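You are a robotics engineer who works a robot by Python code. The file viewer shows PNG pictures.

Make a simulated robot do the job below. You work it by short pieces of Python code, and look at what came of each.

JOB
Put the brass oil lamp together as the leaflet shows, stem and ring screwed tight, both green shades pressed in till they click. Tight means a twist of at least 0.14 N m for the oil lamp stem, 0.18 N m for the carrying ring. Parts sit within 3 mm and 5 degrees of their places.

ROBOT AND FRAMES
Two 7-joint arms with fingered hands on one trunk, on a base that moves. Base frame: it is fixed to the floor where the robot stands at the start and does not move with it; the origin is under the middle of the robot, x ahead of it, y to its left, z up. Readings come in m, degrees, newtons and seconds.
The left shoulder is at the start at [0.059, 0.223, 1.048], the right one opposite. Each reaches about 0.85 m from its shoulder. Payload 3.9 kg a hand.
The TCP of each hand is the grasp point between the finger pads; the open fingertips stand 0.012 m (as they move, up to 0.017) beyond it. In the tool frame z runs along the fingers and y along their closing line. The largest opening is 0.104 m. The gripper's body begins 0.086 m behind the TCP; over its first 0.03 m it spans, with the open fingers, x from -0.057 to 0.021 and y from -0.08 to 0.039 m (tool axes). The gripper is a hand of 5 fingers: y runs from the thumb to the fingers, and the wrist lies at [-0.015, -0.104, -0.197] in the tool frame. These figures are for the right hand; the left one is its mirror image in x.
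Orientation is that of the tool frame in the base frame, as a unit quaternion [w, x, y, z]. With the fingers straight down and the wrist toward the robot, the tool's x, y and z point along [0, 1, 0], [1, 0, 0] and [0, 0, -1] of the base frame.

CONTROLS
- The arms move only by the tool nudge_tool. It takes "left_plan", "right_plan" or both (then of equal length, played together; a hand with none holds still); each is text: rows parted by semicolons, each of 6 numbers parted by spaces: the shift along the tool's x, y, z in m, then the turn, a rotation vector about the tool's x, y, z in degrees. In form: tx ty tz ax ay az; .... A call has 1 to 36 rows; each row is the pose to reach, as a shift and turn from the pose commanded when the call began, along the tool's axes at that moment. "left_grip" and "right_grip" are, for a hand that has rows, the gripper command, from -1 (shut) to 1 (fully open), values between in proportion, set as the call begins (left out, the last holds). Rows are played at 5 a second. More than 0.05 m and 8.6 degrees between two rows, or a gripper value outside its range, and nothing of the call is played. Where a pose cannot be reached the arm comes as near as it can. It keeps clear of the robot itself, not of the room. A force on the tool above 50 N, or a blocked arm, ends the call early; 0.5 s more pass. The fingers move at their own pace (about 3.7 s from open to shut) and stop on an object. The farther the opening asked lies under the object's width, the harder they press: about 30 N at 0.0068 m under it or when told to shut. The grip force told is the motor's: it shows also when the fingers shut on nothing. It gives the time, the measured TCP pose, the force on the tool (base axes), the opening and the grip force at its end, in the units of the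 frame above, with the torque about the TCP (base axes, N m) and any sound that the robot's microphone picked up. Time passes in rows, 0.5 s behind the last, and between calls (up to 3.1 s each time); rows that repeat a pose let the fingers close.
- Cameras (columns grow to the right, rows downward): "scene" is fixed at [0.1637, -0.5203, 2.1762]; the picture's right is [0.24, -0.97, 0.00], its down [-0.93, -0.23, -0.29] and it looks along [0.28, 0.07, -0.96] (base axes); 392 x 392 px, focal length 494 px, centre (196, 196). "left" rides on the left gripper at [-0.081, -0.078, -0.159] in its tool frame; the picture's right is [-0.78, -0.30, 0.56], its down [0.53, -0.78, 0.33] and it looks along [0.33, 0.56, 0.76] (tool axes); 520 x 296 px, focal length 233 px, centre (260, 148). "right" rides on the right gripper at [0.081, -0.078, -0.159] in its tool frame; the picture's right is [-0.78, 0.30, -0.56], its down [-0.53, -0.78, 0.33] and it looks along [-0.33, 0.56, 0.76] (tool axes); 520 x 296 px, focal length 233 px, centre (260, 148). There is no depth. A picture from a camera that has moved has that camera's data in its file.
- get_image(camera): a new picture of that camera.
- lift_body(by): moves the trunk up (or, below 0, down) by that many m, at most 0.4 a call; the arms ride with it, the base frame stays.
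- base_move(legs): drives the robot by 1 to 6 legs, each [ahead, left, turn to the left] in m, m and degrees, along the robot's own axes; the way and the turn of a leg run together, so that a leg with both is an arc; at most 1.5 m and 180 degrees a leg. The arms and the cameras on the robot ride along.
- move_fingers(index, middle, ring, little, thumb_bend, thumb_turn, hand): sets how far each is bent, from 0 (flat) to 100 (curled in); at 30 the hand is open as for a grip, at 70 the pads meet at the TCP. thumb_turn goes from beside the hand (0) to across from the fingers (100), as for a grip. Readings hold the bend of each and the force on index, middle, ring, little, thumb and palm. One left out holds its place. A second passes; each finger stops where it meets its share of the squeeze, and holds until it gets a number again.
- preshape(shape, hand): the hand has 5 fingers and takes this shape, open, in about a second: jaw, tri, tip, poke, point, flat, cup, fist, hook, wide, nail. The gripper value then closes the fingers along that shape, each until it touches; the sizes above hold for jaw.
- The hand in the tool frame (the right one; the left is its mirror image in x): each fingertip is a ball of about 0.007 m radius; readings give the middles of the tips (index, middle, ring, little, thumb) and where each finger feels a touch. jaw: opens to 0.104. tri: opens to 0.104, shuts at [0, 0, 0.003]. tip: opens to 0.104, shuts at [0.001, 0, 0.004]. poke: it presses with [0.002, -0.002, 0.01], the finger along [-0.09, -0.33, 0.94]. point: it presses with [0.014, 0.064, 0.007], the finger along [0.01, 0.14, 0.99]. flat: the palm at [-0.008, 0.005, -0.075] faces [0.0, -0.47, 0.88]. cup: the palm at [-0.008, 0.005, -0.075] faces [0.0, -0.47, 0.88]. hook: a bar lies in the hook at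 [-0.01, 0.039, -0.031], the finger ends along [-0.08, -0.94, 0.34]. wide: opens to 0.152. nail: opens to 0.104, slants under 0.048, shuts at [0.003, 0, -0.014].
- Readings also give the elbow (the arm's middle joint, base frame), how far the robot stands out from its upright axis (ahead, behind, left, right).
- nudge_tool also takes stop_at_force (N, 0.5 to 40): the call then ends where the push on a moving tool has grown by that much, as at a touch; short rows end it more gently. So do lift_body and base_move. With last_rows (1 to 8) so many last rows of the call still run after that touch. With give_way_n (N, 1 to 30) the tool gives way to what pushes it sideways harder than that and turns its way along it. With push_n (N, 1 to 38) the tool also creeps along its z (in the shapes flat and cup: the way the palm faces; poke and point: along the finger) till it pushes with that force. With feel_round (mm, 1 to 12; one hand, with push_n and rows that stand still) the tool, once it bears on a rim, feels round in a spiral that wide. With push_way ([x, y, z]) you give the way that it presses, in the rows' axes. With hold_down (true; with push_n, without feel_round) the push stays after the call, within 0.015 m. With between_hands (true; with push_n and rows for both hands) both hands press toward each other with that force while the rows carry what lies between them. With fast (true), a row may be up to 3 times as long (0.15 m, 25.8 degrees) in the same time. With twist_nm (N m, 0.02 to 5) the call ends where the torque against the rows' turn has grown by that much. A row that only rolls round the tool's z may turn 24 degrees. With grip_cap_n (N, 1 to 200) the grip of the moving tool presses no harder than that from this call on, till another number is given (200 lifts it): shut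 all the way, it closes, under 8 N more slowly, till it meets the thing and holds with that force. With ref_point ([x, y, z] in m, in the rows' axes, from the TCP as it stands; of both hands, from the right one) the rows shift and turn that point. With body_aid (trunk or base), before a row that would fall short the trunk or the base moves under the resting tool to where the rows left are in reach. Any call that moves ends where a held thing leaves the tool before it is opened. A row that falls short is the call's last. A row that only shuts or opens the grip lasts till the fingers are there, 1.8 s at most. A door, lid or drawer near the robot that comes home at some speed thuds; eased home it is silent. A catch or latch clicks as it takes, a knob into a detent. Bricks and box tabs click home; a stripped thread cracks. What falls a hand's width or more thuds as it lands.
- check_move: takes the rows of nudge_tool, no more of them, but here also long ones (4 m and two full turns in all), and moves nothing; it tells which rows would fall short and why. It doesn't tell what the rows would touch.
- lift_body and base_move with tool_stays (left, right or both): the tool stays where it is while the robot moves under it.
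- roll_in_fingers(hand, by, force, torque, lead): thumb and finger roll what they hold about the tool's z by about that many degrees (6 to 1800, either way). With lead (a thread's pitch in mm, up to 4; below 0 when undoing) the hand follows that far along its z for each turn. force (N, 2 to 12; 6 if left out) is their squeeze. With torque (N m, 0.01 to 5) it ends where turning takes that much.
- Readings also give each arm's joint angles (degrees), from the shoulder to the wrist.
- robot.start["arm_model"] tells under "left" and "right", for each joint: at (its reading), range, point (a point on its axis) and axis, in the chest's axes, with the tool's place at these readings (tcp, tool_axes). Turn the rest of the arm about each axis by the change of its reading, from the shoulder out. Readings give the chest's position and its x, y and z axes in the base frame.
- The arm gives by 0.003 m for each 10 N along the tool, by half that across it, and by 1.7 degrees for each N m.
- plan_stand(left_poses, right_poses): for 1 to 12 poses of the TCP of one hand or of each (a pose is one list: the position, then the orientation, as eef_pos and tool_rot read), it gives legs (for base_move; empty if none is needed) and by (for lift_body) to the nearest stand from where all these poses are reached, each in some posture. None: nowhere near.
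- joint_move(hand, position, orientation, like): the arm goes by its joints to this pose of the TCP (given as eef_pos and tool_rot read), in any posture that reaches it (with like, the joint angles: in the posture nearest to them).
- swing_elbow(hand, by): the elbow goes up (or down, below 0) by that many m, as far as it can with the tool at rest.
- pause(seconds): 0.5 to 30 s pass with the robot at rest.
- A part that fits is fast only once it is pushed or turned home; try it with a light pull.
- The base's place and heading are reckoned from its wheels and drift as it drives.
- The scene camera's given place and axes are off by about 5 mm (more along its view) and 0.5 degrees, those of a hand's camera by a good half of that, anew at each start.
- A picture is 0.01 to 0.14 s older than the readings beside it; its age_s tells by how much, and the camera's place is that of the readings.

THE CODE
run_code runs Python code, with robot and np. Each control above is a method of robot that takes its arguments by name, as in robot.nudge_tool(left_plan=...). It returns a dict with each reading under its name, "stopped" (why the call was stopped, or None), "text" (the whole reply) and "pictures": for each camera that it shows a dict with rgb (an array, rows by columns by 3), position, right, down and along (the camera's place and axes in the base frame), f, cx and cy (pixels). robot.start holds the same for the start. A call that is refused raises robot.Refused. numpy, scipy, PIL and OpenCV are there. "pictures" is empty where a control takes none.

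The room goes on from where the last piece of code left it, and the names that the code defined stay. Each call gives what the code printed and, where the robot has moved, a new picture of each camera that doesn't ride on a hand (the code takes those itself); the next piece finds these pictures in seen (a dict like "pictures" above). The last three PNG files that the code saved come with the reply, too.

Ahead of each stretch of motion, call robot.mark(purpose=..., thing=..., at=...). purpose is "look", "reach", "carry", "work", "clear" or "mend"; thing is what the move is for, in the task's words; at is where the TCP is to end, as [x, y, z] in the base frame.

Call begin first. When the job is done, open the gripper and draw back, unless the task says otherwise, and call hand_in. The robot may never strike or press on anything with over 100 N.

Request:
begin()

```text
The code runs in /workdir/runs/start0.
t: 0.0
left_eef_pos: [0.5013, -0.0485, 1.0513]
left_tool_rot: [0.0, 0.707, 0.707, 0.0]
left_contact_force: [0.6, -0.8, 1.1]
left_torque: [-0.02, 0.0, 0.01]
left_gripper_width: 0.1036
left_grasp_force: 0.1
left_shape: jaw
left_bend: [30.0, 30.0, 30.0, 30.0, 30.0, 97.0]
left_finger forces: [0.1, 0.0, 0.0, 0.0, 0.0, 0.1]
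left_fingertips: [[-0.0066, 0.0582, 0.0031], [0.0113, 0.0588, 0.0037], [0.0283, 0.0599, -0.0004], [0.0434, 0.0572, -0.0183], [0.0003, -0.0585, 0.0019]]
left_joint angles: [108.5, 5.2, -62.7, 91.5, 60.1, -112.2, 73.5]
left_elbow: [0.3818, 0.2359, 1.1085]
right_eef_pos: [0.3271, -0.3898, 1.1289]
right_tool_rot: [-0.001, 0.707, 0.707, -0.001]
right_contact_force: [0.0, -0.6, 0.2]
right_torque: [0.0, -0.02, -0.01]
right_gripper_width: 0.1037
right_grasp_force: 0.0
right_shape: jaw
right_bend: [30.0, 30.0, 30.0, 30.0, 30.0, 97.0]
right_finger forces: [0.0, 0.0, 0.0, 0.0, 0.1, 0.0]
right_fingertips: [[0.0061, 0.0583, 0.0038], [-0.0106, 0.0588, 0.0043], [-0.0288, 0.0589, -0.0002], [-0.0431, 0.0573, -0.0188], [-0.0006, -0.0595, 0.0027]]
right_joint angles: [35.0, 102.1, 27.9, 115.6, 107.7, -98.9, 31.1]
right_elbow: [0.0412, -0.5405, 1.1255]
trunk travel left (down, up): [-0.173, 0.218]
robot x, y, heading: [0.0009, -0.0015, 0.0]
stands out: [0.578, 0.425, 0.298, 0.616]
chest position: [0.0197, -0.0013, 1.0547]
chest axes: [[0.9853, 0.0004, -0.1706], [0.0, 1.0, 0.0021], [0.1706, -0.0021, 0.9853]]
at 0 s; pictures: scene
```

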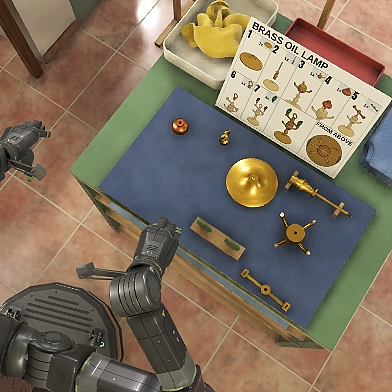

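```python
from PIL import Image
import cv2
print(robot.start.keys())
print(robot.start['arm_model'])
p=robot.start['pictures']['scene']
print({k:v for k,v in p.items() if k!='rgb'})
def save(rgb,name,scale=1,box=None):
    im=Image.fromarray(np.asarray(rgb).astype(np.uint8))
    if box: im=im.crop(box)
    im=im.resize((int(im.width*scale),int(im.height*scale)),Image.LANCZOS)
    im.save(name)
ims=[robot.get_image(camera='scene')['pictures']['scene'] for i in range(12)]
avg=np.mean([i['rgb'] for i in ims],0)
S0=dict(ims[0]);S0['rgb']=avg
save(avg,'s.png',3)
save(avg,'leaf.png',6,(205,10,392,190))
L=robot.get_image(camera='left')['pictures']['left']
R=robot.get_image(camera='right')['pictures']['right']
save(np.vstack([L['rgb'],R['rgb']]),'h.png',2)
```

```text
dict_keys(['stopped', 'text', 't', 'left_eef_pos', 'left_tool_rot', 'left_contact_force', 'left_torque', 'left_gripper_width', 'left_grasp_force', 'left_shape', 'left_bend', 'left_finger forces', 'left_fingertips', 'left_joint angles', 'left_elbow', 'right_eef_pos', 'right_tool_rot', 'right_contact_force', 'right_torque', 'right_gripper_width', 'right_grasp_force', 'right_shape', 'right_bend', 'right_finger forces', 'right_fingertips', 'right_joint angles', 'right_elbow', 'trunk travel left (down, up)', 'robot x, y, heading', 'stands out', 'chest position', 'chest axes', 'pictures', 'arm_model'])
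{'left': {'at': [108.54, 5.19, -62.73, 91.48, 60.15, -112.16, 73.46], 'range': [[-66.0, 170.0], [-23.0, 147.0], [-147.0, 147.0], [2.0, 144.0], [-164.0, 164.0], [-115.0, 115.0], [-172.0, 172.0]], 'point': [[0.0388, 0.1558, 0.0001], [0.0389, 0.2253, 0.0], [0.1316, 0.2342, 0.0312], [0.3467, 0.2373, 0.1133], [0.3564, 0.1529, 0.1637], [0.3369, -0.0293, 0.2569], [0.377, -0.0294, 0.2193]], 'axis': [[-0.0004, -1.0, 0.0021], [-0.3191, 0.0021, 0.9477], [-0.9439, -0.0907, -0.3176], [0.3227, -0.4581, -0.8282], [0.0946, 0.8863, -0.4534], [-0.6562, -0.287, -0.6979], [-0.7291, 0.0024, 0.6844]], 'slides': [False, False, False, False, False, False, False], 'tcp': [0.4734, -0.0449, 0.0804], 'tool_axes': [[0.0001, 1.0, -0.0034], [0.9854, 0.0005, 0.1703], [0.1703, -0.0034, -0.9854]]}, 'right': {'at': [35.02, 102.08, 27.94, 115.63, 107.69, -98.89, 31.15], 'range': [[-66.0, 170.0], [-23.0, 147.0], [-147.0, 147.0], [2.0, 144.0], [-164.0, 164.0], [-115.0, 115.0], [-172.0, 172.0]], 'point': [[0.0387, -0.1513, 0.0008], [0.0387, -0.2208, 0.0009], [0.0268, -0.3169, 0.018], [0.0084, -0.539, 0.0754], [0.0553, -0.5062, 0.1559], [0.1513, -0.4007, 0.3041], [0.1914, -0.4009, 0.2664]], 'axis': [[-0.0004, -1.0, 0.0021], [-0.8183, -0.0009, -0.5747], [-0.1206, -0.9774, 0.1733], [-0.8799, 0.1861, 0.4373], [0.4666, 0.5128, 0.7206], [0.3532, -0.855, 0.3798], [0.729, -0.0029, -0.6845]], 'slides': [False, False, False, False, False, False, False], 'tcp': [0.2878, -0.3864, 0.1274], 'tool_axes': [[0.001, 1.0, -0.0031], [0.9854, -0.0005, 0.1703], [0.1703, -0.0033, -0.9854]]}}
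{'position': array([ 0.1637, -0.5203,  2.1762]), 'right': array([ 0.2369, -0.9715,  0.    ]), 'down': array([-0.93  , -0.2268, -0.2893]), 'along': array([ 0.281 ,  0.0685, -0.9573]), 'f': 493.7, 'cx': 196.0, 'cy': 196.0, 'age_s': 0.04}
at 0 s; pictures: s.png, leaf.png, h.png
```

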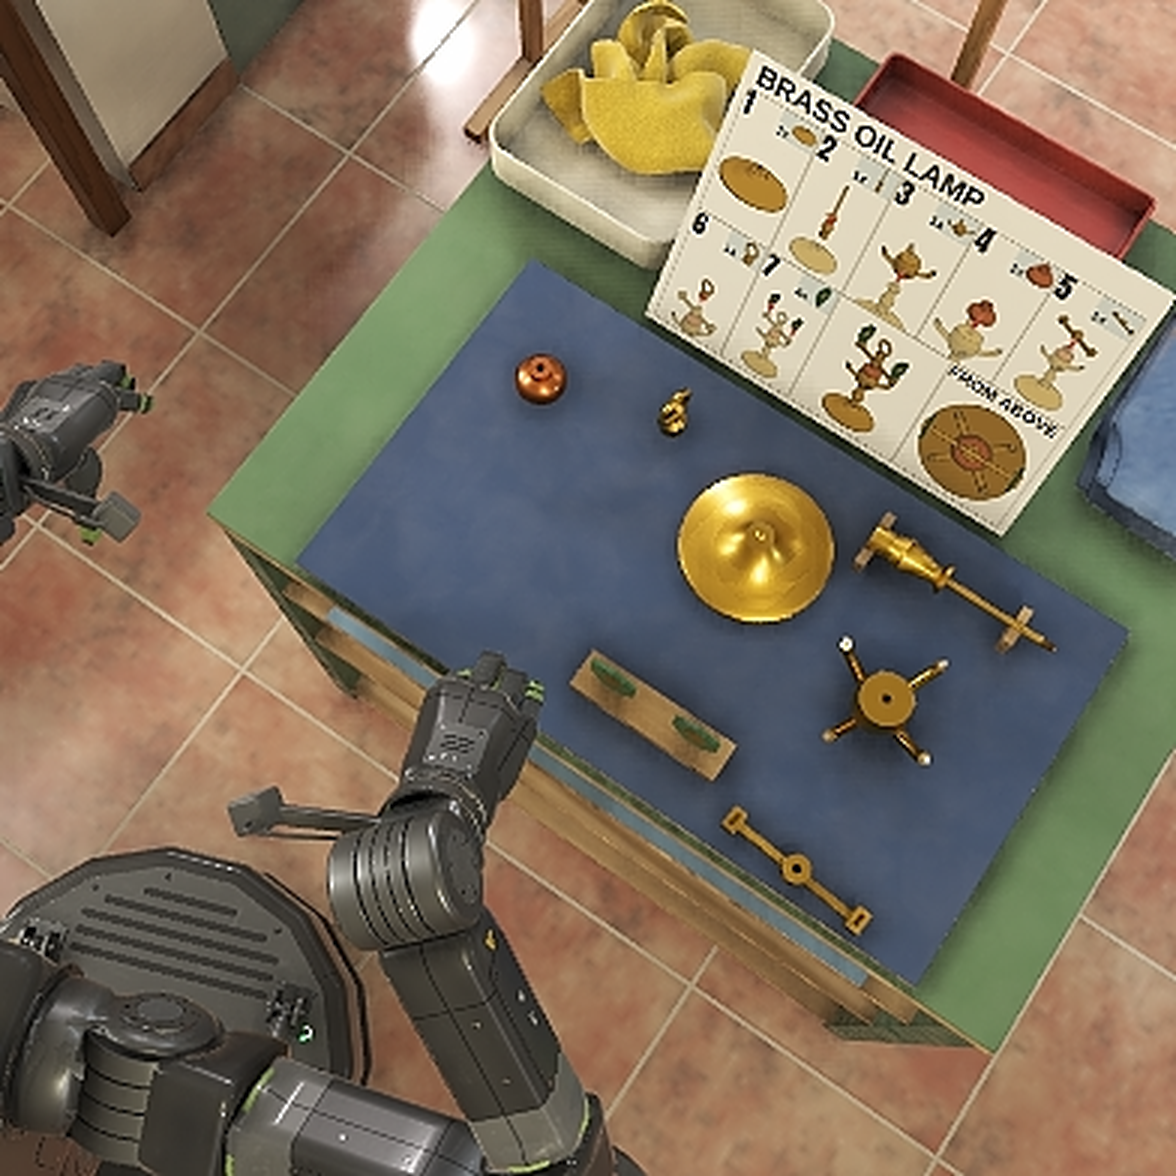

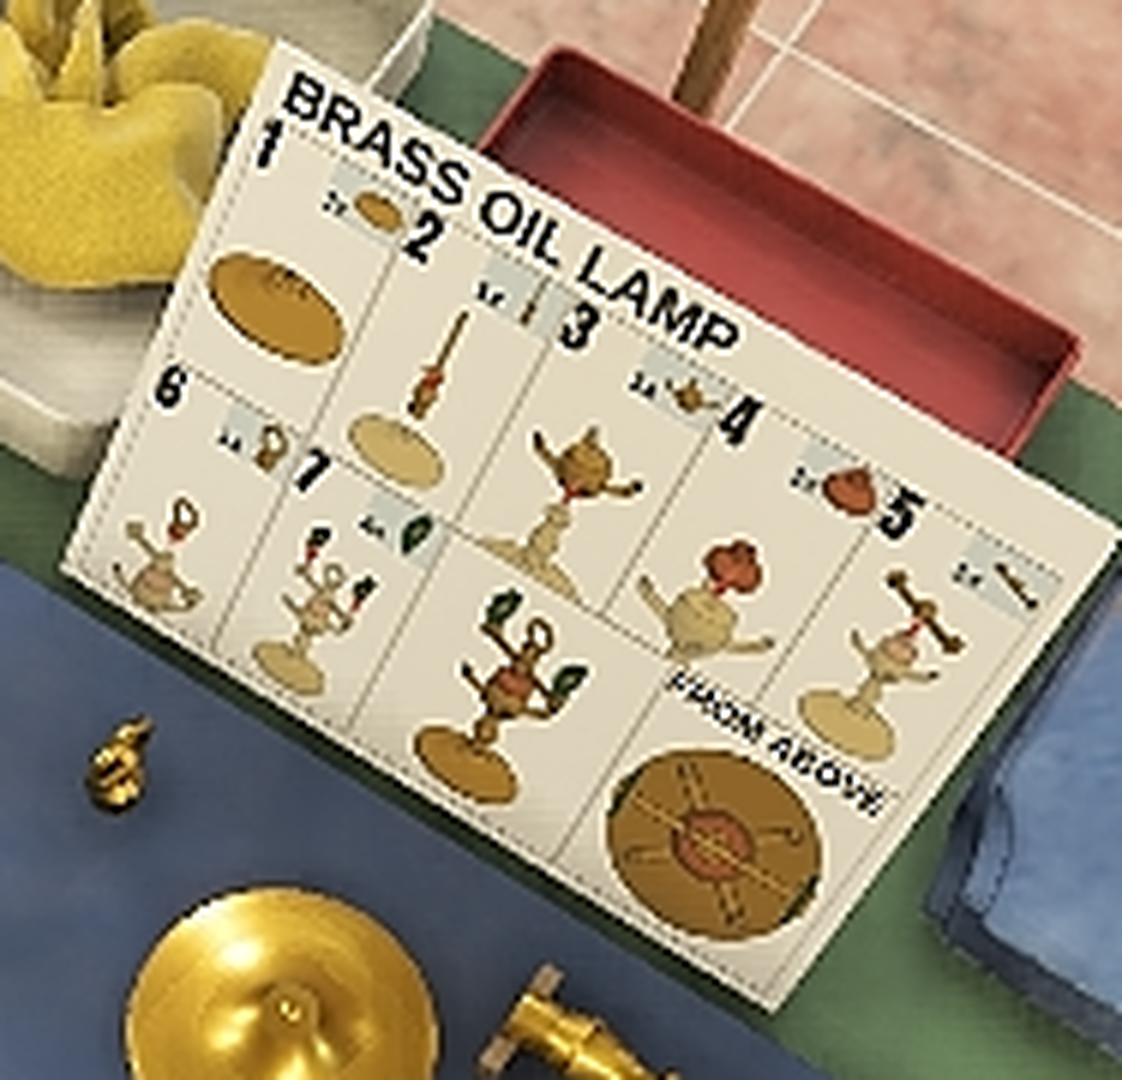

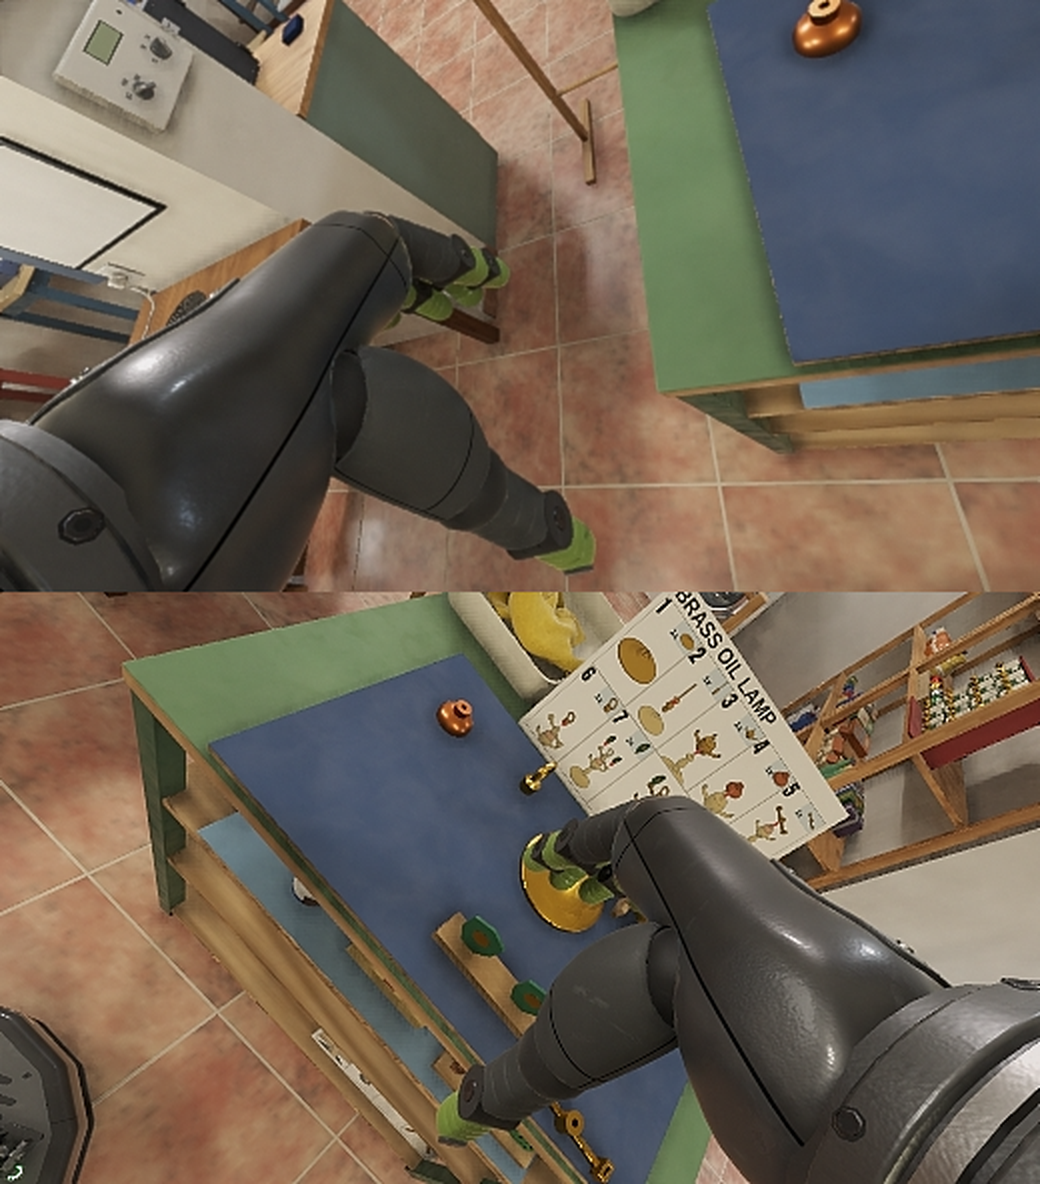

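```python
from scipy.spatial.transform import Rotation as Rot, Slerp
np.set_printoptions(precision=4,suppress=True,linewidth=160)
def grab(c,n=8):
    ims=[robot.get_image(camera=c)['pictures'][c] for i in range(n)]
    P=dict(ims[-1]);P['rgb']=np.mean([i['rgb'] for i in ims],0);return P
def ray(P,u,v):
    d=np.array(P['along'])+np.array(P['right'])*(u-P['cx'])/P['f']+np.array(P['down'])*(v-P['cy'])/P['f']
    return np.array(P['position']),d/np.linalg.norm(d)
def atz(P,u,v,z):
    o,d=ray(P,u,v);return o+d*(z-o[2])/d[2]
def proj(P,X):
    d=np.array(X)-np.array(P['position']);w=d@np.array(P['along'])
    return np.stack([P['cx']+P['f']*(d@np.array(P['right']))/w,P['cy']+P['f']*(d@np.array(P['down']))/w],-1)
def tri(*obs):
    A=np.zeros((3,3));b=np.zeros(3);rs=[]
    for P,u,v in obs:
        o,d=ray(P,u,v);M=np.eye(3)-np.outer(d,d);A+=M;b+=M@o;rs.append((o,M))
    X=np.linalg.solve(A,b)
    return X,[round(float(np.linalg.norm(M@(X-o))),4) for o,M in rs]
from PIL import ImageDraw
def zoom(P,box,s,name=None,pts=None,step=10):
    im=Image.fromarray(np.clip(P['rgb'],0,255).astype(np.uint8)).crop(box)
    im=im.resize((im.width*s,im.height*s),Image.BICUBIC);d=ImageDraw.Draw(im)
    for u in range((box[0]//step+1)*step,box[2],step):
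        d.line([((u-box[0])*s,0),((u-box[0])*s,6)],fill='white');d.text(((u-box[0])*s+2,6),str(u),fill='white')
        for v in range((box[1]//step+1)*step,box[3],step):
            d.point([((u-box[0])*s,(v-box[1])*s)],fill='white')
    for v in range((box[1]//step+1)*step,box[3],step):
        d.line([(0,(v-box[1])*s),(6,(v-box[1])*s)],fill='white');d.text((8,(v-box[1])*s-4),str(v),fill='white')
    if pts is not None:
        for q in np.atleast_2d(proj(P,np.array(pts))):
            x,y=(q[0]-box[0])*s,(q[1]-box[1])*s
            d.ellipse([x-1.5,y-1.5,x+1.5,y+1.5],fill=(255,0,255))
    if name: im.save(name)
    return im
L0=grab('left');R0=grab('right')
print({k:v for k,v in R0.items() if k!='rgb'})
print('table corner',tri((S0,208/3,514/3),(L0,659/2,391/2),(R0,124/2,(663-592)/2)))
print('mat corner',tri((S0,297/3,562/3),(L0,794/2,362/2),(R0,209/2,(747-592)/2)))
print('mat corner2',tri((S0,531/3,261/3),(R0,461/2,(655-592)/2)))
print('lid top',tri((S0,540/3,367/3),(L0,823/2,5/2),(R0,463/2,(709-592)/2)))
zoom(S0,(210,145,370,275),7,'a.png')
zoom(S0,(175,200,310,325),8,'b.png')
zoom(R0,(200,30,340,296),5,'c.png')
```

```text
{'position': array([ 0.2493, -0.3104,  1.2892]), 'right': array([ 0.2952, -0.7772,  0.5557]), 'down': array([-0.7775, -0.5334, -0.333 ]), 'along': array([ 0.5552, -0.3338, -0.7618]), 'f': 233.1, 'cx': 260.0, 'cy': 148.0, 'age_s': 0.047}
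table corner (array([ 0.5509, -0.0456,  0.8092]), [0.0024, 0.0022, 0.0043])
mat corner (array([ 0.5211, -0.1472,  0.8148]), [0.0034, 0.0023, 0.0042])
mat corner2 (array([ 0.8862, -0.2863,  0.8222]), [0.0023, 0.0023])
lid top (array([ 0.7593, -0.3291,  0.8517]), [0.0029, 0.0011, 0.0025])
at 0 s; pictures: a.png, b.png, c.png
```

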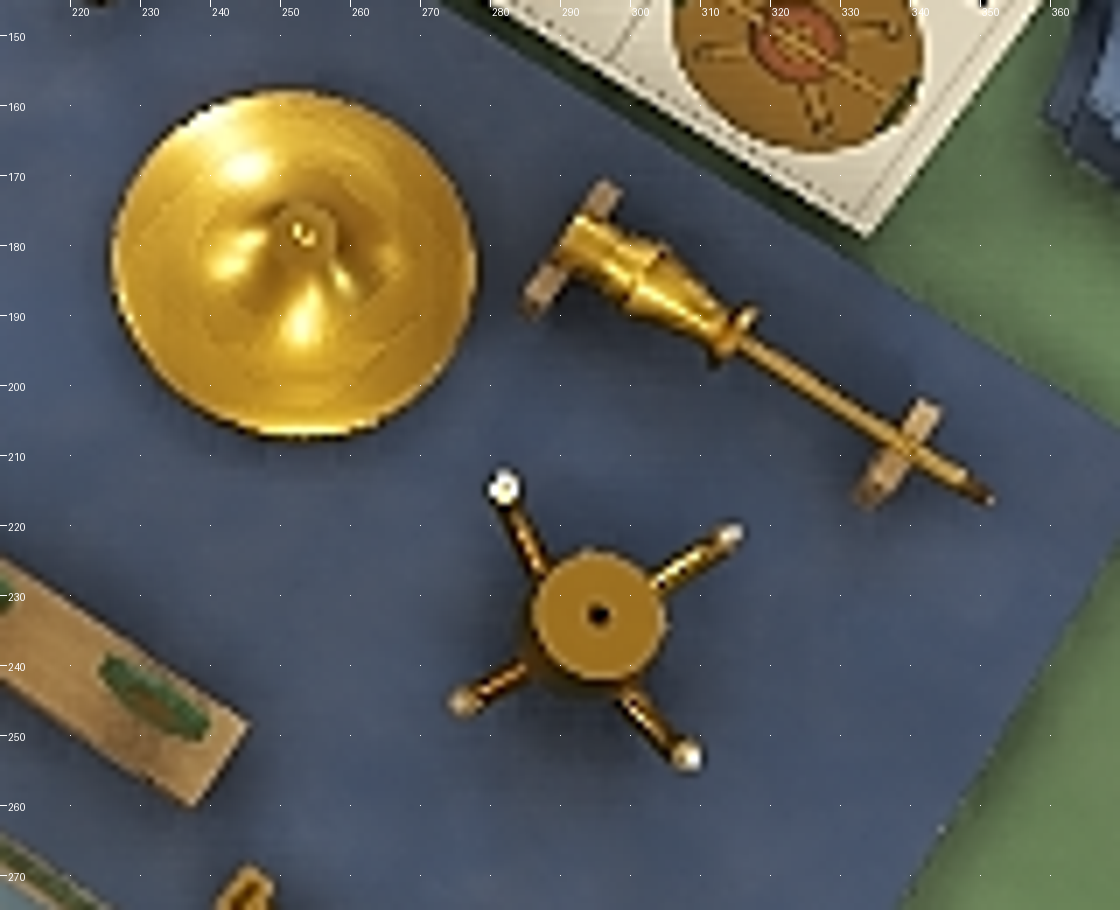

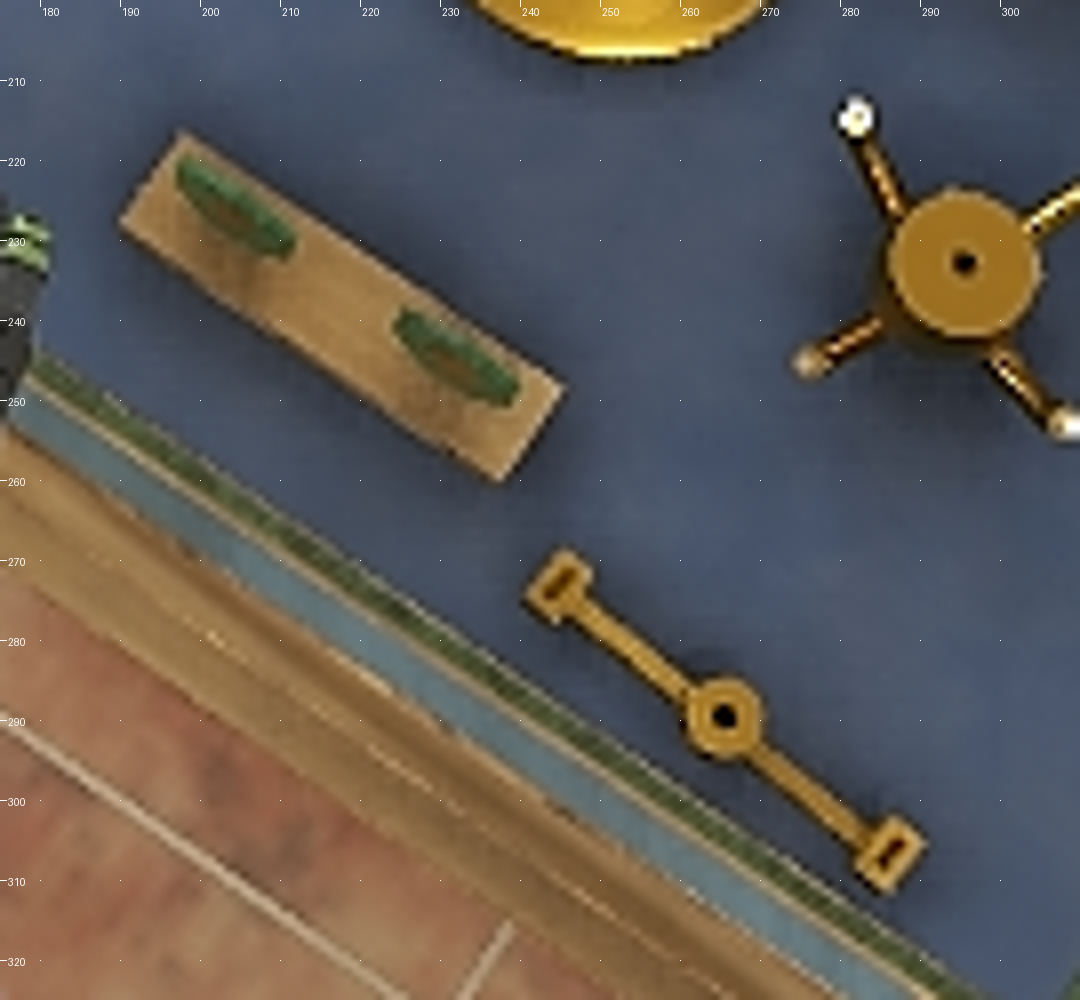

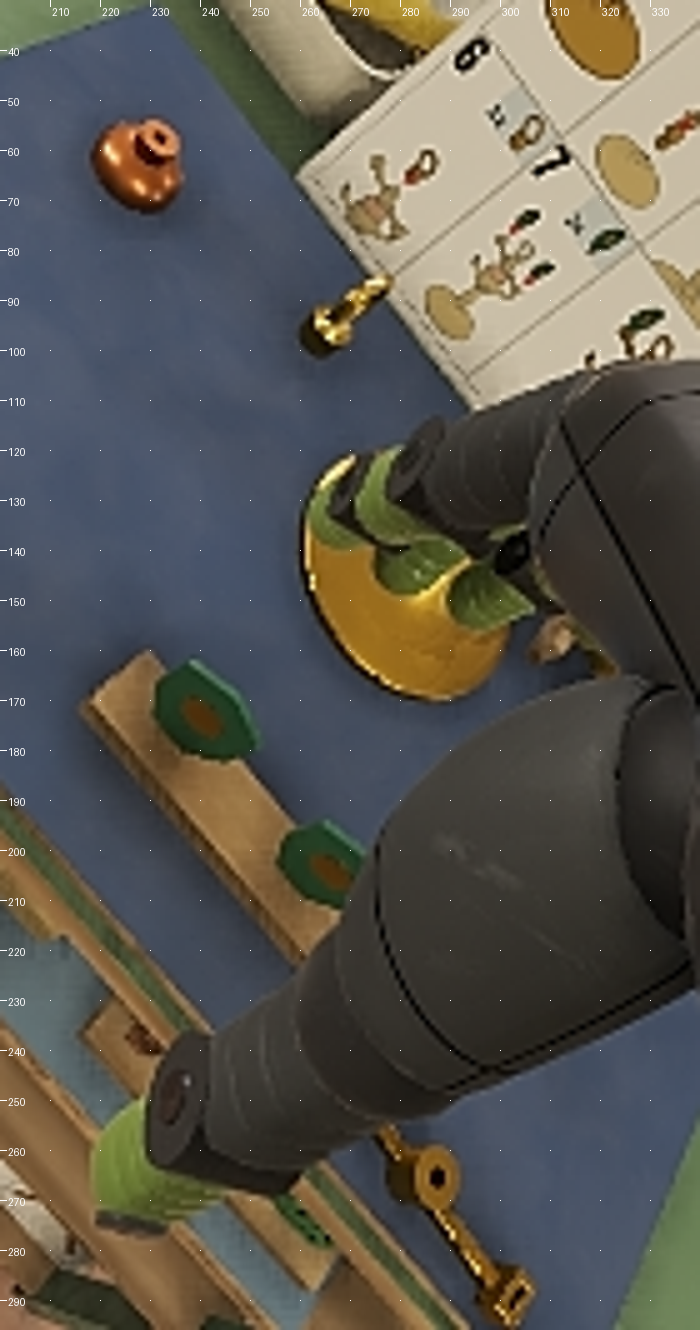

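```python
zt=0.815
for n,(u,v,z) in dict(tc1=(208/3,514/3,zt),tc2=(993/3,1052/3,zt),m1=(297/3,562/3,zt),m2=(531/3,261/3,zt),m3=(1129/3,631/3,zt),m4=(917/3,987/3,zt),
  base=(252,182.7,zt+.005),stud=(253.3,178.3,zt+.05),stemA=(291,179,zt+.025),collar=(314.5,192.8,zt+.025),stemB=(352,216.3,zt+.025),font=(295.4,232.8,zt+.05),
  bar=(265.5,289.4,zt+.015),barA=(245,273,zt+.015),barB=(286.3,306.5,zt+.015),sh1=(204.5,226,zt+.05),sh2=(232,245,zt+.05),ring=(224,140,zt+.01),lid=(180,122.3,zt+.035)).items():
    print(n,atz(S0,u,v,z))
print('leaflet', tri((S0,205+62/6,10+567/6),(R0,259.5,65)), tri((S0,205+278/6,10+42/6),(R0,340,-3)))
src=np.float32([[205+278/6,10+42/6],[205+1130/6,10+520/6],[205+773/6,10+1012/6],[205+62/6,10+567/6]])-0.5
H=cv2.getPerspectiveTransform(src,np.float32([[0,0],[1400,0],[1400,950],[0,950]]))
ims=[robot.get_image(camera='scene')['pictures']['scene'] for i in range(20)]
S0['rgb']=np.mean([i['rgb'] for i in ims],0)
w=cv2.warpPerspective(S0['rgb'].astype(np.float32),H,(1400,950),flags=cv2.INTER_LANCZOS4)
save(np.clip(w,0,255),'a.png')
zoom(R0,(255,0,430,140),7,'b.png')
zoom(S0,(165,110,240,155),14,'c.png')
```

```text
tc1 [ 0.5487 -0.0452  0.815 ]
tc2 [ 0.2344 -0.8687  0.815 ]
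m1 [ 0.5222 -0.1438  0.815 ]
m2 [ 0.8908 -0.2827  0.815 ]
m3 [ 0.6437 -0.9332  0.815 ]
m4 [ 0.2729 -0.7943  0.815 ]
base [ 0.6392 -0.5711  0.82  ]
stud [ 0.637  -0.5703  0.865 ]
stemA [ 0.6695 -0.6763  0.84  ]
collar [ 0.6446 -0.7486  0.84  ]
stemB [ 0.6016 -0.8619  0.84  ]
font [ 0.5111 -0.7132  0.865 ]
bar [ 0.3478 -0.6682  0.83  ]
barA [ 0.3779 -0.6053  0.83  ]
barB [ 0.3167 -0.731   0.83  ]
sh1 [ 0.4711 -0.4692  0.865 ]
sh2 [ 0.4376 -0.5533  0.865 ]
ring [ 0.7482 -0.4631  0.825 ]
lid [ 0.7617 -0.3261  0.85  ]
leaflet (array([ 0.8581, -0.4129,  0.8182]), [0.0017, 0.0017]) (array([ 1.0055, -0.4709,  1.0596]), [0.0058, 0.0058])
at 0 s; pictures: a.png, b.png, c.png
```

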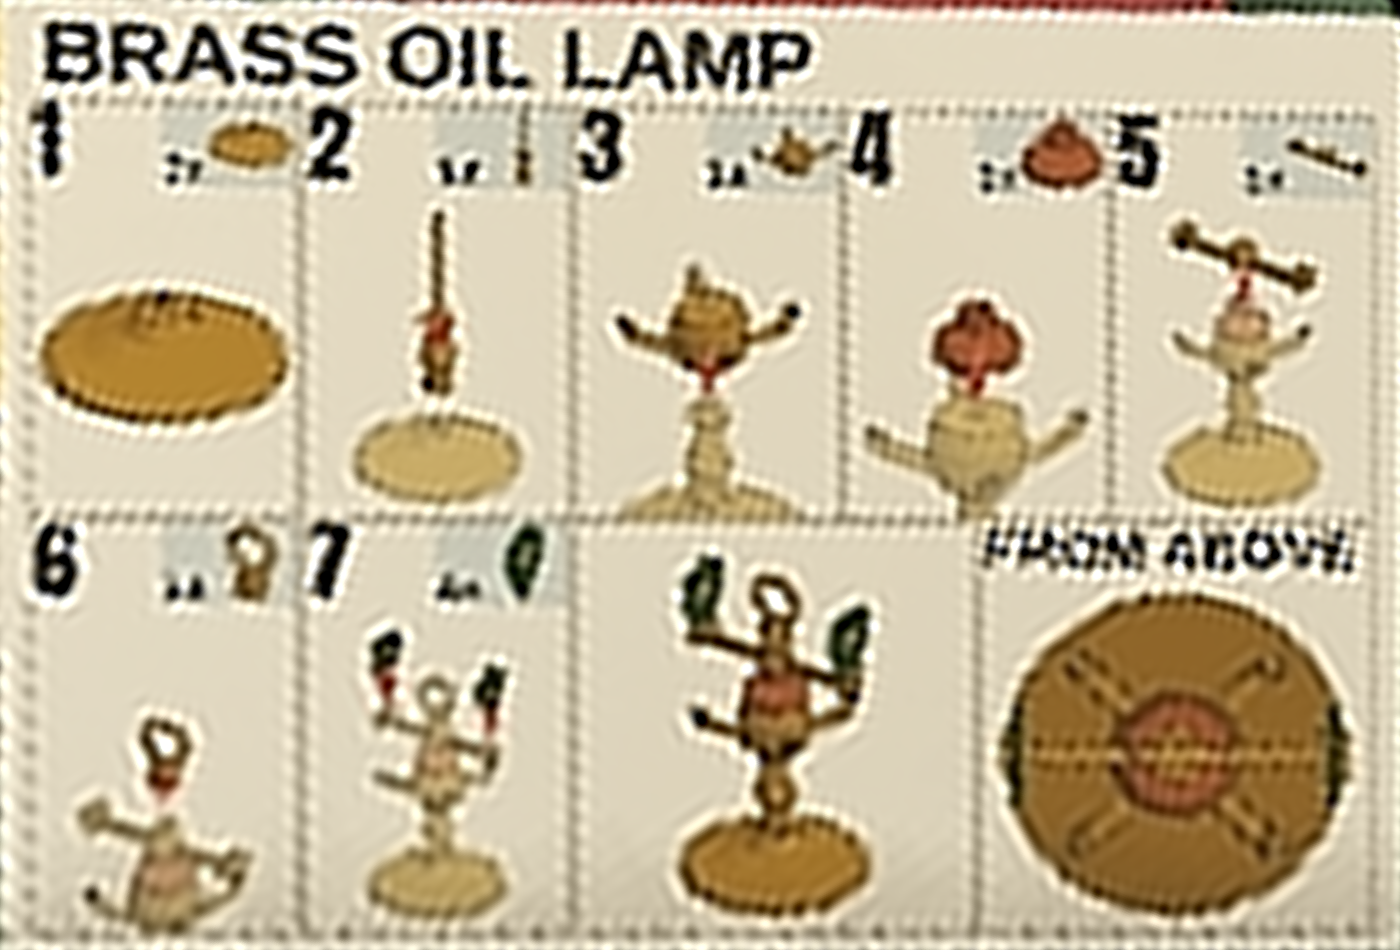

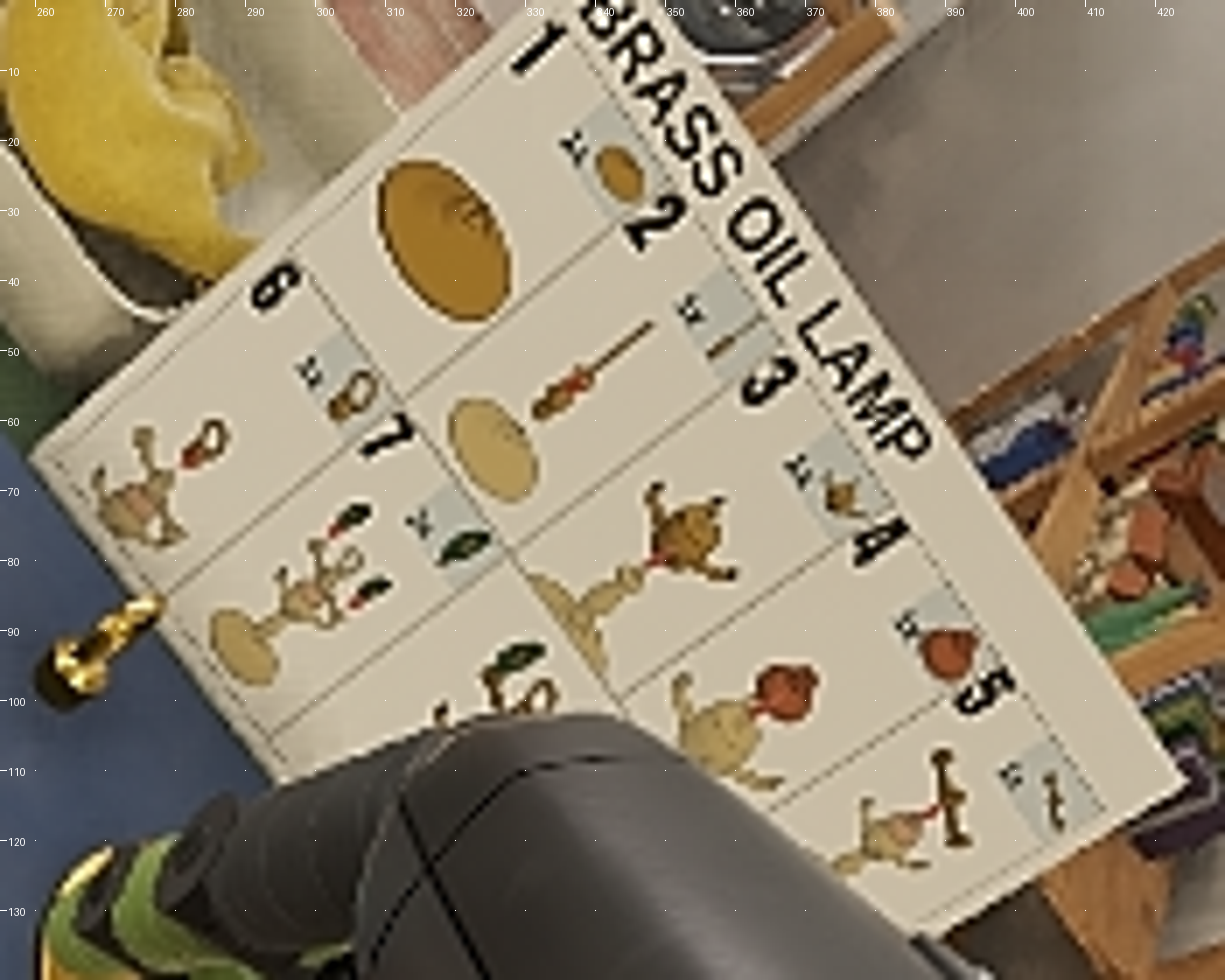

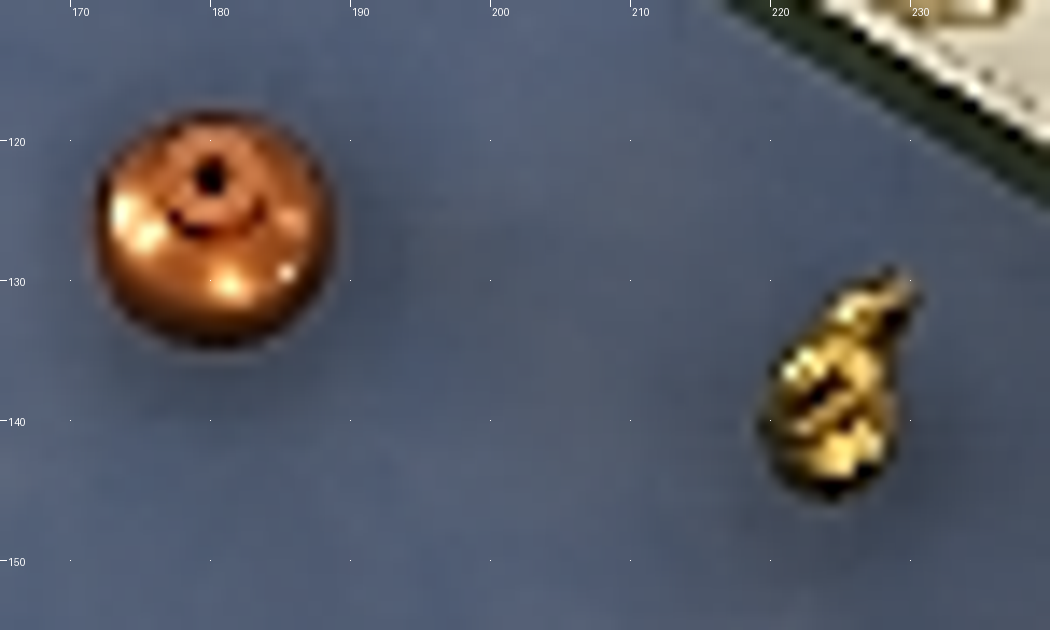

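```python
TH=-20.8
Rt=Rot.from_euler('z',TH,degrees=True).as_matrix()
def W(a,l,z): return Rt@np.array([a,l,z])
def T(p): return Rt.T@np.array(p)
def Rz(d): return Rot.from_euler('z',d,degrees=True).as_matrix()
def Ry(d): return Rot.from_euler('y',d,degrees=True).as_matrix()
def Rx(d): return Rot.from_euler('x',d,degrees=True).as_matrix()
D0=np.array([[0,1,0],[1,0,0],[0,0,-1.]]).T
def Rdown(yaw): return Rt@Rz(yaw)@D0
def RsideL(phi): return Rt@Rz(phi)@np.array([[0,0,-1.],[0,1,0],[1,0,0]]).T
def quat(R):
    q=Rot.from_matrix(R).as_quat();return [float(q[3]),float(q[0]),float(q[1]),float(q[2])]
def Rq(q): return Rot.from_quat([q[1],q[2],q[3],q[0]]).as_matrix()
def PL(p,R): return [float(x) for x in p]+quat(R)
for uv in [(355/3,1000/3),(300/3,900/3),(170/3,847/3),(60/3,865/3)]:
    print(atz(S0,*uv,0.25),atz(S0,*uv,0.1))
Lp=[PL(W(.868,-.45,.84),Rdown(0)),PL(W(.80,-.305,.92),RsideL(-30)),PL(W(.80,-.305,.92),RsideL(-110)),PL(W(.828,-.033,.84),Rdown(-20)),PL(W(.80,-.305,1.08),Rdown(-40))]
Rp=[PL(W(.80,-.305,1.04),Rdown(30)),PL(W(.732,-.484,.85),Rdown(0)),PL(W(.563,-.5,.825),Rdown(0)),PL(W(.607,-.27,.86),Rdown(0)),PL(W(.80,-.305,1.1),Rdown(90)),PL(W(.80,-.305,1.1),Rdown(-20))]
r=robot.plan_stand(left_poses=Lp,right_poses=Rp);print(r['text'])
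```

```text
[ 0.1359 -0.2266  0.25  ] [ 0.1338 -0.2037  0.1   ]
[ 0.2375 -0.1237  0.25  ] [ 0.2433 -0.0929  0.1   ]
[0.2621 0.0588 0.25  ] [0.2698 0.1039 0.1   ]
[0.2068 0.189  0.25  ] [0.2101 0.2442 0.1   ]
legs: None
by: None
at 0 s; pictures: scene
```

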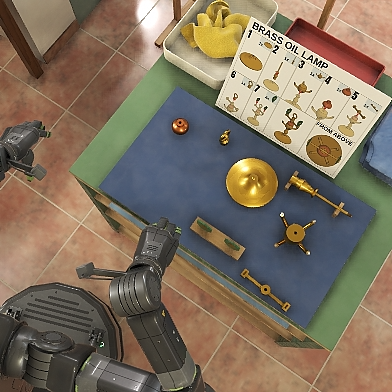

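```python
from scipy.optimize import least_squares
AM=robot.start['arm_model']
def rotv(ax,ang):
    K=np.array([[0,-ax[2],ax[1]],[ax[2],0,-ax[0]],[-ax[1],ax[0],0]])
    return np.eye(3)+np.sin(ang)*K+(1-np.cos(ang))*K@K
AMn={h:dict(at=np.array(m['at']),rng=np.array(m['range']),pt=np.array(m['point']),ax=np.array(m['axis'])/np.linalg.norm(m['axis'],axis=1)[:,None],tcp=np.array(m['tcp']),R=np.array(m['tool_axes']).T) for h,m in AM.items()}
def fk(h,q,full=False):
    m=AMn[h];R=np.eye(3);t=np.zeros(3);pts=[];axs=[]
    for i in range(7):
        pts.append(R@m['pt'][i]+t);axs.append(R@m['ax'][i])
        Ri=rotv(m['ax'][i],np.radians(q[i]-m['at'][i]));ti=m['pt'][i]-Ri@m['pt'][i]
        t=R@ti+t;R=R@Ri
    p=R@m['tcp']+t;Ro=R@m['R']
    return (p,Ro,np.array(pts),np.array(axs)) if full else (p,Ro)
def ik(h,p,R,q0,marg=3,it=80):
    m=AMn[h];q=np.array(q0,float);lo=m['rng'][:,0]+marg;hi=m['rng'][:,1]-marg;q=np.clip(q,lo,hi)
    for k in range(it):
        pp,RR,pts,axs=fk(h,q,True)
        e=np.r_[p-pp,0.3*Rot.from_matrix(R@RR.T).as_rotvec()]
        if np.linalg.norm(e)<3e-4: break
        J=np.vstack([np.cross(axs,pp-pts).T,0.3*axs.T])
        for _ in range(3):
            dq=J.T@np.linalg.solve(J@J.T+1e-4*np.eye(6),e)
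            bad=((q<=lo+1e-6)&(dq<0))|((q>=hi-1e-6)&(dq>0))
            if not bad.any(): break
            J[:,bad]=0
        dq=np.degrees(dq);dq*=min(1,20/max(1e-9,np.abs(dq).max()))
        q=np.clip(q+dq,lo,hi)
    return q,np.linalg.norm(e)
rng=np.random.default_rng(0)
def ikbest(h,p,R,chest,n=12):
    cp,cR=chest;pl=cR.T@(p-cp);Rl=cR.T@R;m=AMn[h];best=None
    for k in range(n):
        q0=m['at'] if k==0 else rng.uniform(m['rng'][:,0],m['rng'][:,1])*0.7
        q,e=ik(h,pl,Rl,q0,it=40)
        if e<1e-3:
            mg=np.minimum(q-m['rng'][:,0],m['rng'][:,1]-q).min()
            if best is None or mg>best[0]: best=(mg,q,T(cp+cR@fk(h,q,True)[2][3]))
    return best
for h in AM:
    p,R,pts,axs=fk(h,np.zeros(7),True);print(h,p,'\n',R,'\n',pts,'\n',axs)
def chest_at(a,l,z,pitch=9.8,yaw=0): return (W(a,l,z)+Rt@Rz(yaw)@np.array([.02,0,0]),Rt@Rz(yaw)@Ry(pitch))
for zc in (1.055,1.15,1.25):
  ch=chest_at(.18,-.36,zc);print('zc',zc)
  for h,ps in (('left',Lp),('right',Rp)):
    for P in ps:
        b=ikbest(h,np.array(P[:3]),Rq(P[3:]),ch)
        print(h,T(P[:3]),None if b is None else (round(b[0]),b[1].round(),b[2].round(2)))
```

```text
left [ 0.0045  0.2085 -0.8504] 
 [[ 0.0005  0.7992 -0.601 ]
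 [ 1.     -0.0016 -0.0013]
 [-0.002  -0.601  -0.7992]] 
 [[ 0.0388  0.1558  0.0001]
 [ 0.0388  0.2253 -0.0001]
 [ 0.039   0.2251 -0.0983]
 [ 0.0593  0.2246 -0.3277]
 [ 0.0394  0.2243 -0.4245]
 [ 0.0396  0.2239 -0.63  ]
 [ 0.0397  0.2238 -0.685 ]] 
 [[-0.0004 -1.      0.0021]
 [ 1.     -0.0004  0.0012]
 [-0.0012  0.0022  1.    ]
 [-0.0005 -1.      0.0021]
 [-0.001   0.0021  1.    ]
 [-0.0005 -1.      0.0021]
 [-0.0011  0.002   1.    ]]
right [ 0.0042 -0.2076 -0.8496] 
 [[ 0.0003  0.7993 -0.6009]
 [ 1.     -0.0015 -0.0014]
 [-0.0019 -0.6009 -0.7993]] 
 [[ 0.0387 -0.1513  0.0008]
 [ 0.0387 -0.2208  0.0009]
 [ 0.0388 -0.2211 -0.0974]
 [ 0.0591 -0.2215 -0.3267]
 [ 0.0391 -0.2217 -0.4234]
 [ 0.0393 -0.2221 -0.6291]
 [ 0.0394 -0.2223 -0.6841]] 
 [[-0.0004 -1.      0.0021]
 [-1.      0.0004 -0.0011]
 [ 0.0011 -0.0021 -1.    ]
 [-0.0004 -1.      0.0021]
 [ 0.0012 -0.002  -1.    ]
 [-0.0003 -1.      0.002 ]
 [ 0.0011 -0.002  -1.    ]]
zc 1.055
left [ 0.868 -0.45   0.84 ] (13, array([  96.,  -10.,  -84.,   40., -128.,   69., -124.]), array([ 0.56, -0.21,  1.03]))
left [ 0.8   -0.305  0.92 ] (13, array([ 25., -10., -23., 108., 133.,  45., -56.]), array([ 0.34, -0.2 ,  0.74]))
left [ 0.8   -0.305  0.92 ] (44, array([ 57.,  21., -26.,  65., 116., -61.,  16.]), array([ 0.48, -0.03,  0.85]))
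left [ 0.828 -0.033  0.84 ] (51, array([ 81.,  51., -60.,  77.,  74., -64.,   1.]), array([0.45, 0.11, 0.98]))
left [ 0.8   -0.305  1.08 ] (39, array([120.,  22., -81.,  66.,  96., -76.,   8.]), array([ 0.53, -0.03,  1.16]))
right [ 0.8   -0.305  1.04 ] (24, array([ 139.,    3., -123.,   64.,  124.,  -50.,   22.]), array([ 0.5 , -0.58,  1.25]))
right [ 0.732 -0.484  0.85 ] (34, array([ 94.,  40., -83., 109.,  52., -81.,  71.]), array([ 0.5 , -0.77,  1.03]))
right [ 0.563 -0.5    0.825] None
right [ 0.607 -0.27   0.86 ] (4, array([  87.,    2.,  -78.,  110.,   43., -111.,   93.]), array([ 0.56, -0.57,  0.98]))
right [ 0.8   -0.305  1.1  ] None
right [ 0.8   -0.305  1.1  ] (14, array([ 130.,   -9.,  -94.,   44.,  -98.,   94., -111.]), array([ 0.52, -0.51,  1.21]))
zc 1.15
left [ 0.868 -0.45   0.84 ] (10, array([ 85., -13., -80.,  34.,  41., -62.,  55.]), array([ 0.54, -0.23,  1.07]))
left [ 0.8   -0.305  0.92 ] (35, array([ 39.,  18., -56.,  98., 129.,  64., -11.]), array([ 0.4 , -0.05,  0.87]))
left [ 0.8   -0.305  0.92 ] (41, array([ 54.,  18., -28.,  52., 122., -63.,  -1.]), array([ 0.47, -0.04,  0.93]))
left [ 0.828 -0.033  0.84 ] (64, array([ 74.,  50., -66.,  73.,  73., -51.,   0.]), array([0.44, 0.1 , 1.05]))
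left [ 0.8   -0.305  1.08 ] (46, array([109.,  26., -81.,  77.,  88., -69.,  13.]), array([ 0.54, -0.01,  1.2 ]))
right [ 0.8   -0.305  1.04 ] (28, array([ 90.,   5., -56.,  73.,  52., -85.,  26.]), array([ 0.56, -0.59,  1.1 ]))
right [ 0.732 -0.484  0.85 ] (25, array([ 110.,   33., -122.,  107., -131.,   57.,  -87.]), array([ 0.52, -0.75,  1.19]))
right [ 0.563 -0.5    0.825] (5, array([  64.,   49.,  -83.,  139., -157.,   91.,  -94.]), array([ 0.43, -0.82,  1.01]))
right [ 0.607 -0.27   0.86 ] (18, array([ 116.,   -5., -120.,  107.,   60.,  -72.,  123.]), array([ 0.55, -0.53,  1.22]))
right [ 0.8   -0.305  1.1  ] (21, array([116.,  -2., -94.,  28., 133., -82., -58.]), array([ 0.55, -0.55,  1.23]))
right [ 0.8   -0.305  1.1  ] None
zc 1.25
left [ 0.868 -0.45   0.84 ] None
left [ 0.8   -0.305  0.92 ] (7, array([ 14., -16., -10.,  81.,  71.,  19.,   4.]), array([ 0.28, -0.23,  0.93]))
left [ 0.8   -0.305  0.92 ] (5, array([ 64.,   6., -30.,   7., 128., -78., -30.]), array([ 0.51, -0.11,  1.07]))
left [ 0.828 -0.033  0.84 ] (61, array([ 67.,  45., -71.,  63.,  75., -39.,  -5.]), array([0.45, 0.08, 1.12]))
left [ 0.8   -0.305  1.08 ] (48, array([109.,  28., -99.,  82.,  89., -51.,  17.]), array([0.53, 0.  , 1.29]))
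right [ 0.8   -0.305  1.04 ] (34, array([ 105.,   12.,  -99.,   75., -107.,   53., -138.]), array([ 0.56, -0.63,  1.27]))
right [ 0.732 -0.484  0.85 ] (46, array([ 66.,  35., -81.,  98.,  27., -68.,  71.]), array([ 0.47, -0.76,  1.09]))
right [ 0.563 -0.5    0.825] (17, array([ 25.,  41., -56., 127.,   2., -81.,  65.]), array([ 0.32, -0.78,  1.  ]))
right [ 0.607 -0.27   0.86 ] (22, array([ 68.,   5., -94.,  99.,  21., -93.,  95.]), array([ 0.52, -0.59,  1.07]))
right [ 0.8   -0.305  1.1  ] (26, array([106.,   3., -92.,  41., -55.,  71., 124.]), array([ 0.56, -0.58,  1.28]))
right [ 0.8   -0.305  1.1  ] (3, array([  74.,  -20.,  -30.,   67.,  -11., -108.,   50.]), array([ 0.52, -0.46,  1.13]))
at 0 s; pictures: none, as the robot has not moved
```

```python
def ikm(h,p,R,chest,q0=None):
    # best joint margin on the present wrist branch (j6<0)
    cp,cR=chest;pl=cR.T@(p-cp);Rl=cR.T@R;m=AMn[h];best=(-1,None)
    for s in ([70,10,-60,70,40,-70,50],[70,40,-70,80,70,-70,10],[110,15,-95,70,90,-70,10],[40,20,-40,100,10,-80,60],[90,60,-90,100,90,-60,40]):
        q,e=ik(h,pl,Rl,s,it=30)
        if e<1e-3 and q[5]<0:
            mg=np.minimum(q-m['rng'][:,0],m['rng'][:,1]-q).min()
            if mg>best[0]: best=(mg,q)
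    return best
tests=[('left',W(.868,-.43,.84),Rdown(0)),('left',W(.8,-.305,.9),RsideL(-70)),('left',W(.8,-.305,.9),RsideL(-110)),('left',W(.8,-.305,1.1),Rdown(0)),('left',W(.8,-.305,1.1),Rdown(-90)),('left',W(.607,-.36,.87),Rdown(0)),
('right',W(.8,-.305,1.06),Rdown(0)),('right',W(.8,-.305,1.06),Rdown(90)),('right',W(.563,-.5,.825),Rdown(-5)),('right',W(.607,-.27,.87),Rdown(0))]
for a in (.16,.2):
  for l in (-.33,-.38,-.43):
    for z,pt in ((1.17,7),(1.23,4)):
        ch=chest_at(a,l,z,pt)
        print(a,l,z,[round(ikm(h,p,R,ch)[0]) for h,p,R in tests])
```

```text
0.16 -0.33 1.17 [-1, 44, 29, 37, 28, 32, 31, 24, 10, 29]
0.16 -0.33 1.23 [-1, 26, -1, 39, 32, 33, 32, 26, 17, 29]
0.16 -0.38 1.17 [13, 43, 25, 42, 26, 25, 23, -1, 12, 23]
0.16 -0.38 1.23 [-1, 33, -1, 44, 32, 30, 23, 15, 19, 22]
0.16 -0.43 1.17 [24, 48, 14, 43, 23, 20, 13, -1, 16, 14]
0.16 -0.43 1.23 [19, 39, -1, 44, 30, 25, 14, -1, 23, 15]
0.2 -0.33 1.17 [11, 44, 37, 39, 33, 25, 34, 34, 3, 28]
0.2 -0.33 1.23 [6, -1, 31, 41, 39, 30, 35, 35, 11, 27]
0.2 -0.38 1.17 [21, 53, 41, 40, 31, 18, 26, 26, 6, 20]
0.2 -0.38 1.23 [18, 34, 28, 44, 37, 24, 27, 27, 14, 22]
0.2 -0.43 1.17 [30, 52, 40, 41, 28, 13, 17, 16, 10, 13]
0.2 -0.43 1.23 [27, 41, 20, 44, 35, 18, 18, 18, 18, 15]
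at 0 s; pictures: none, as the robot has not moved
```

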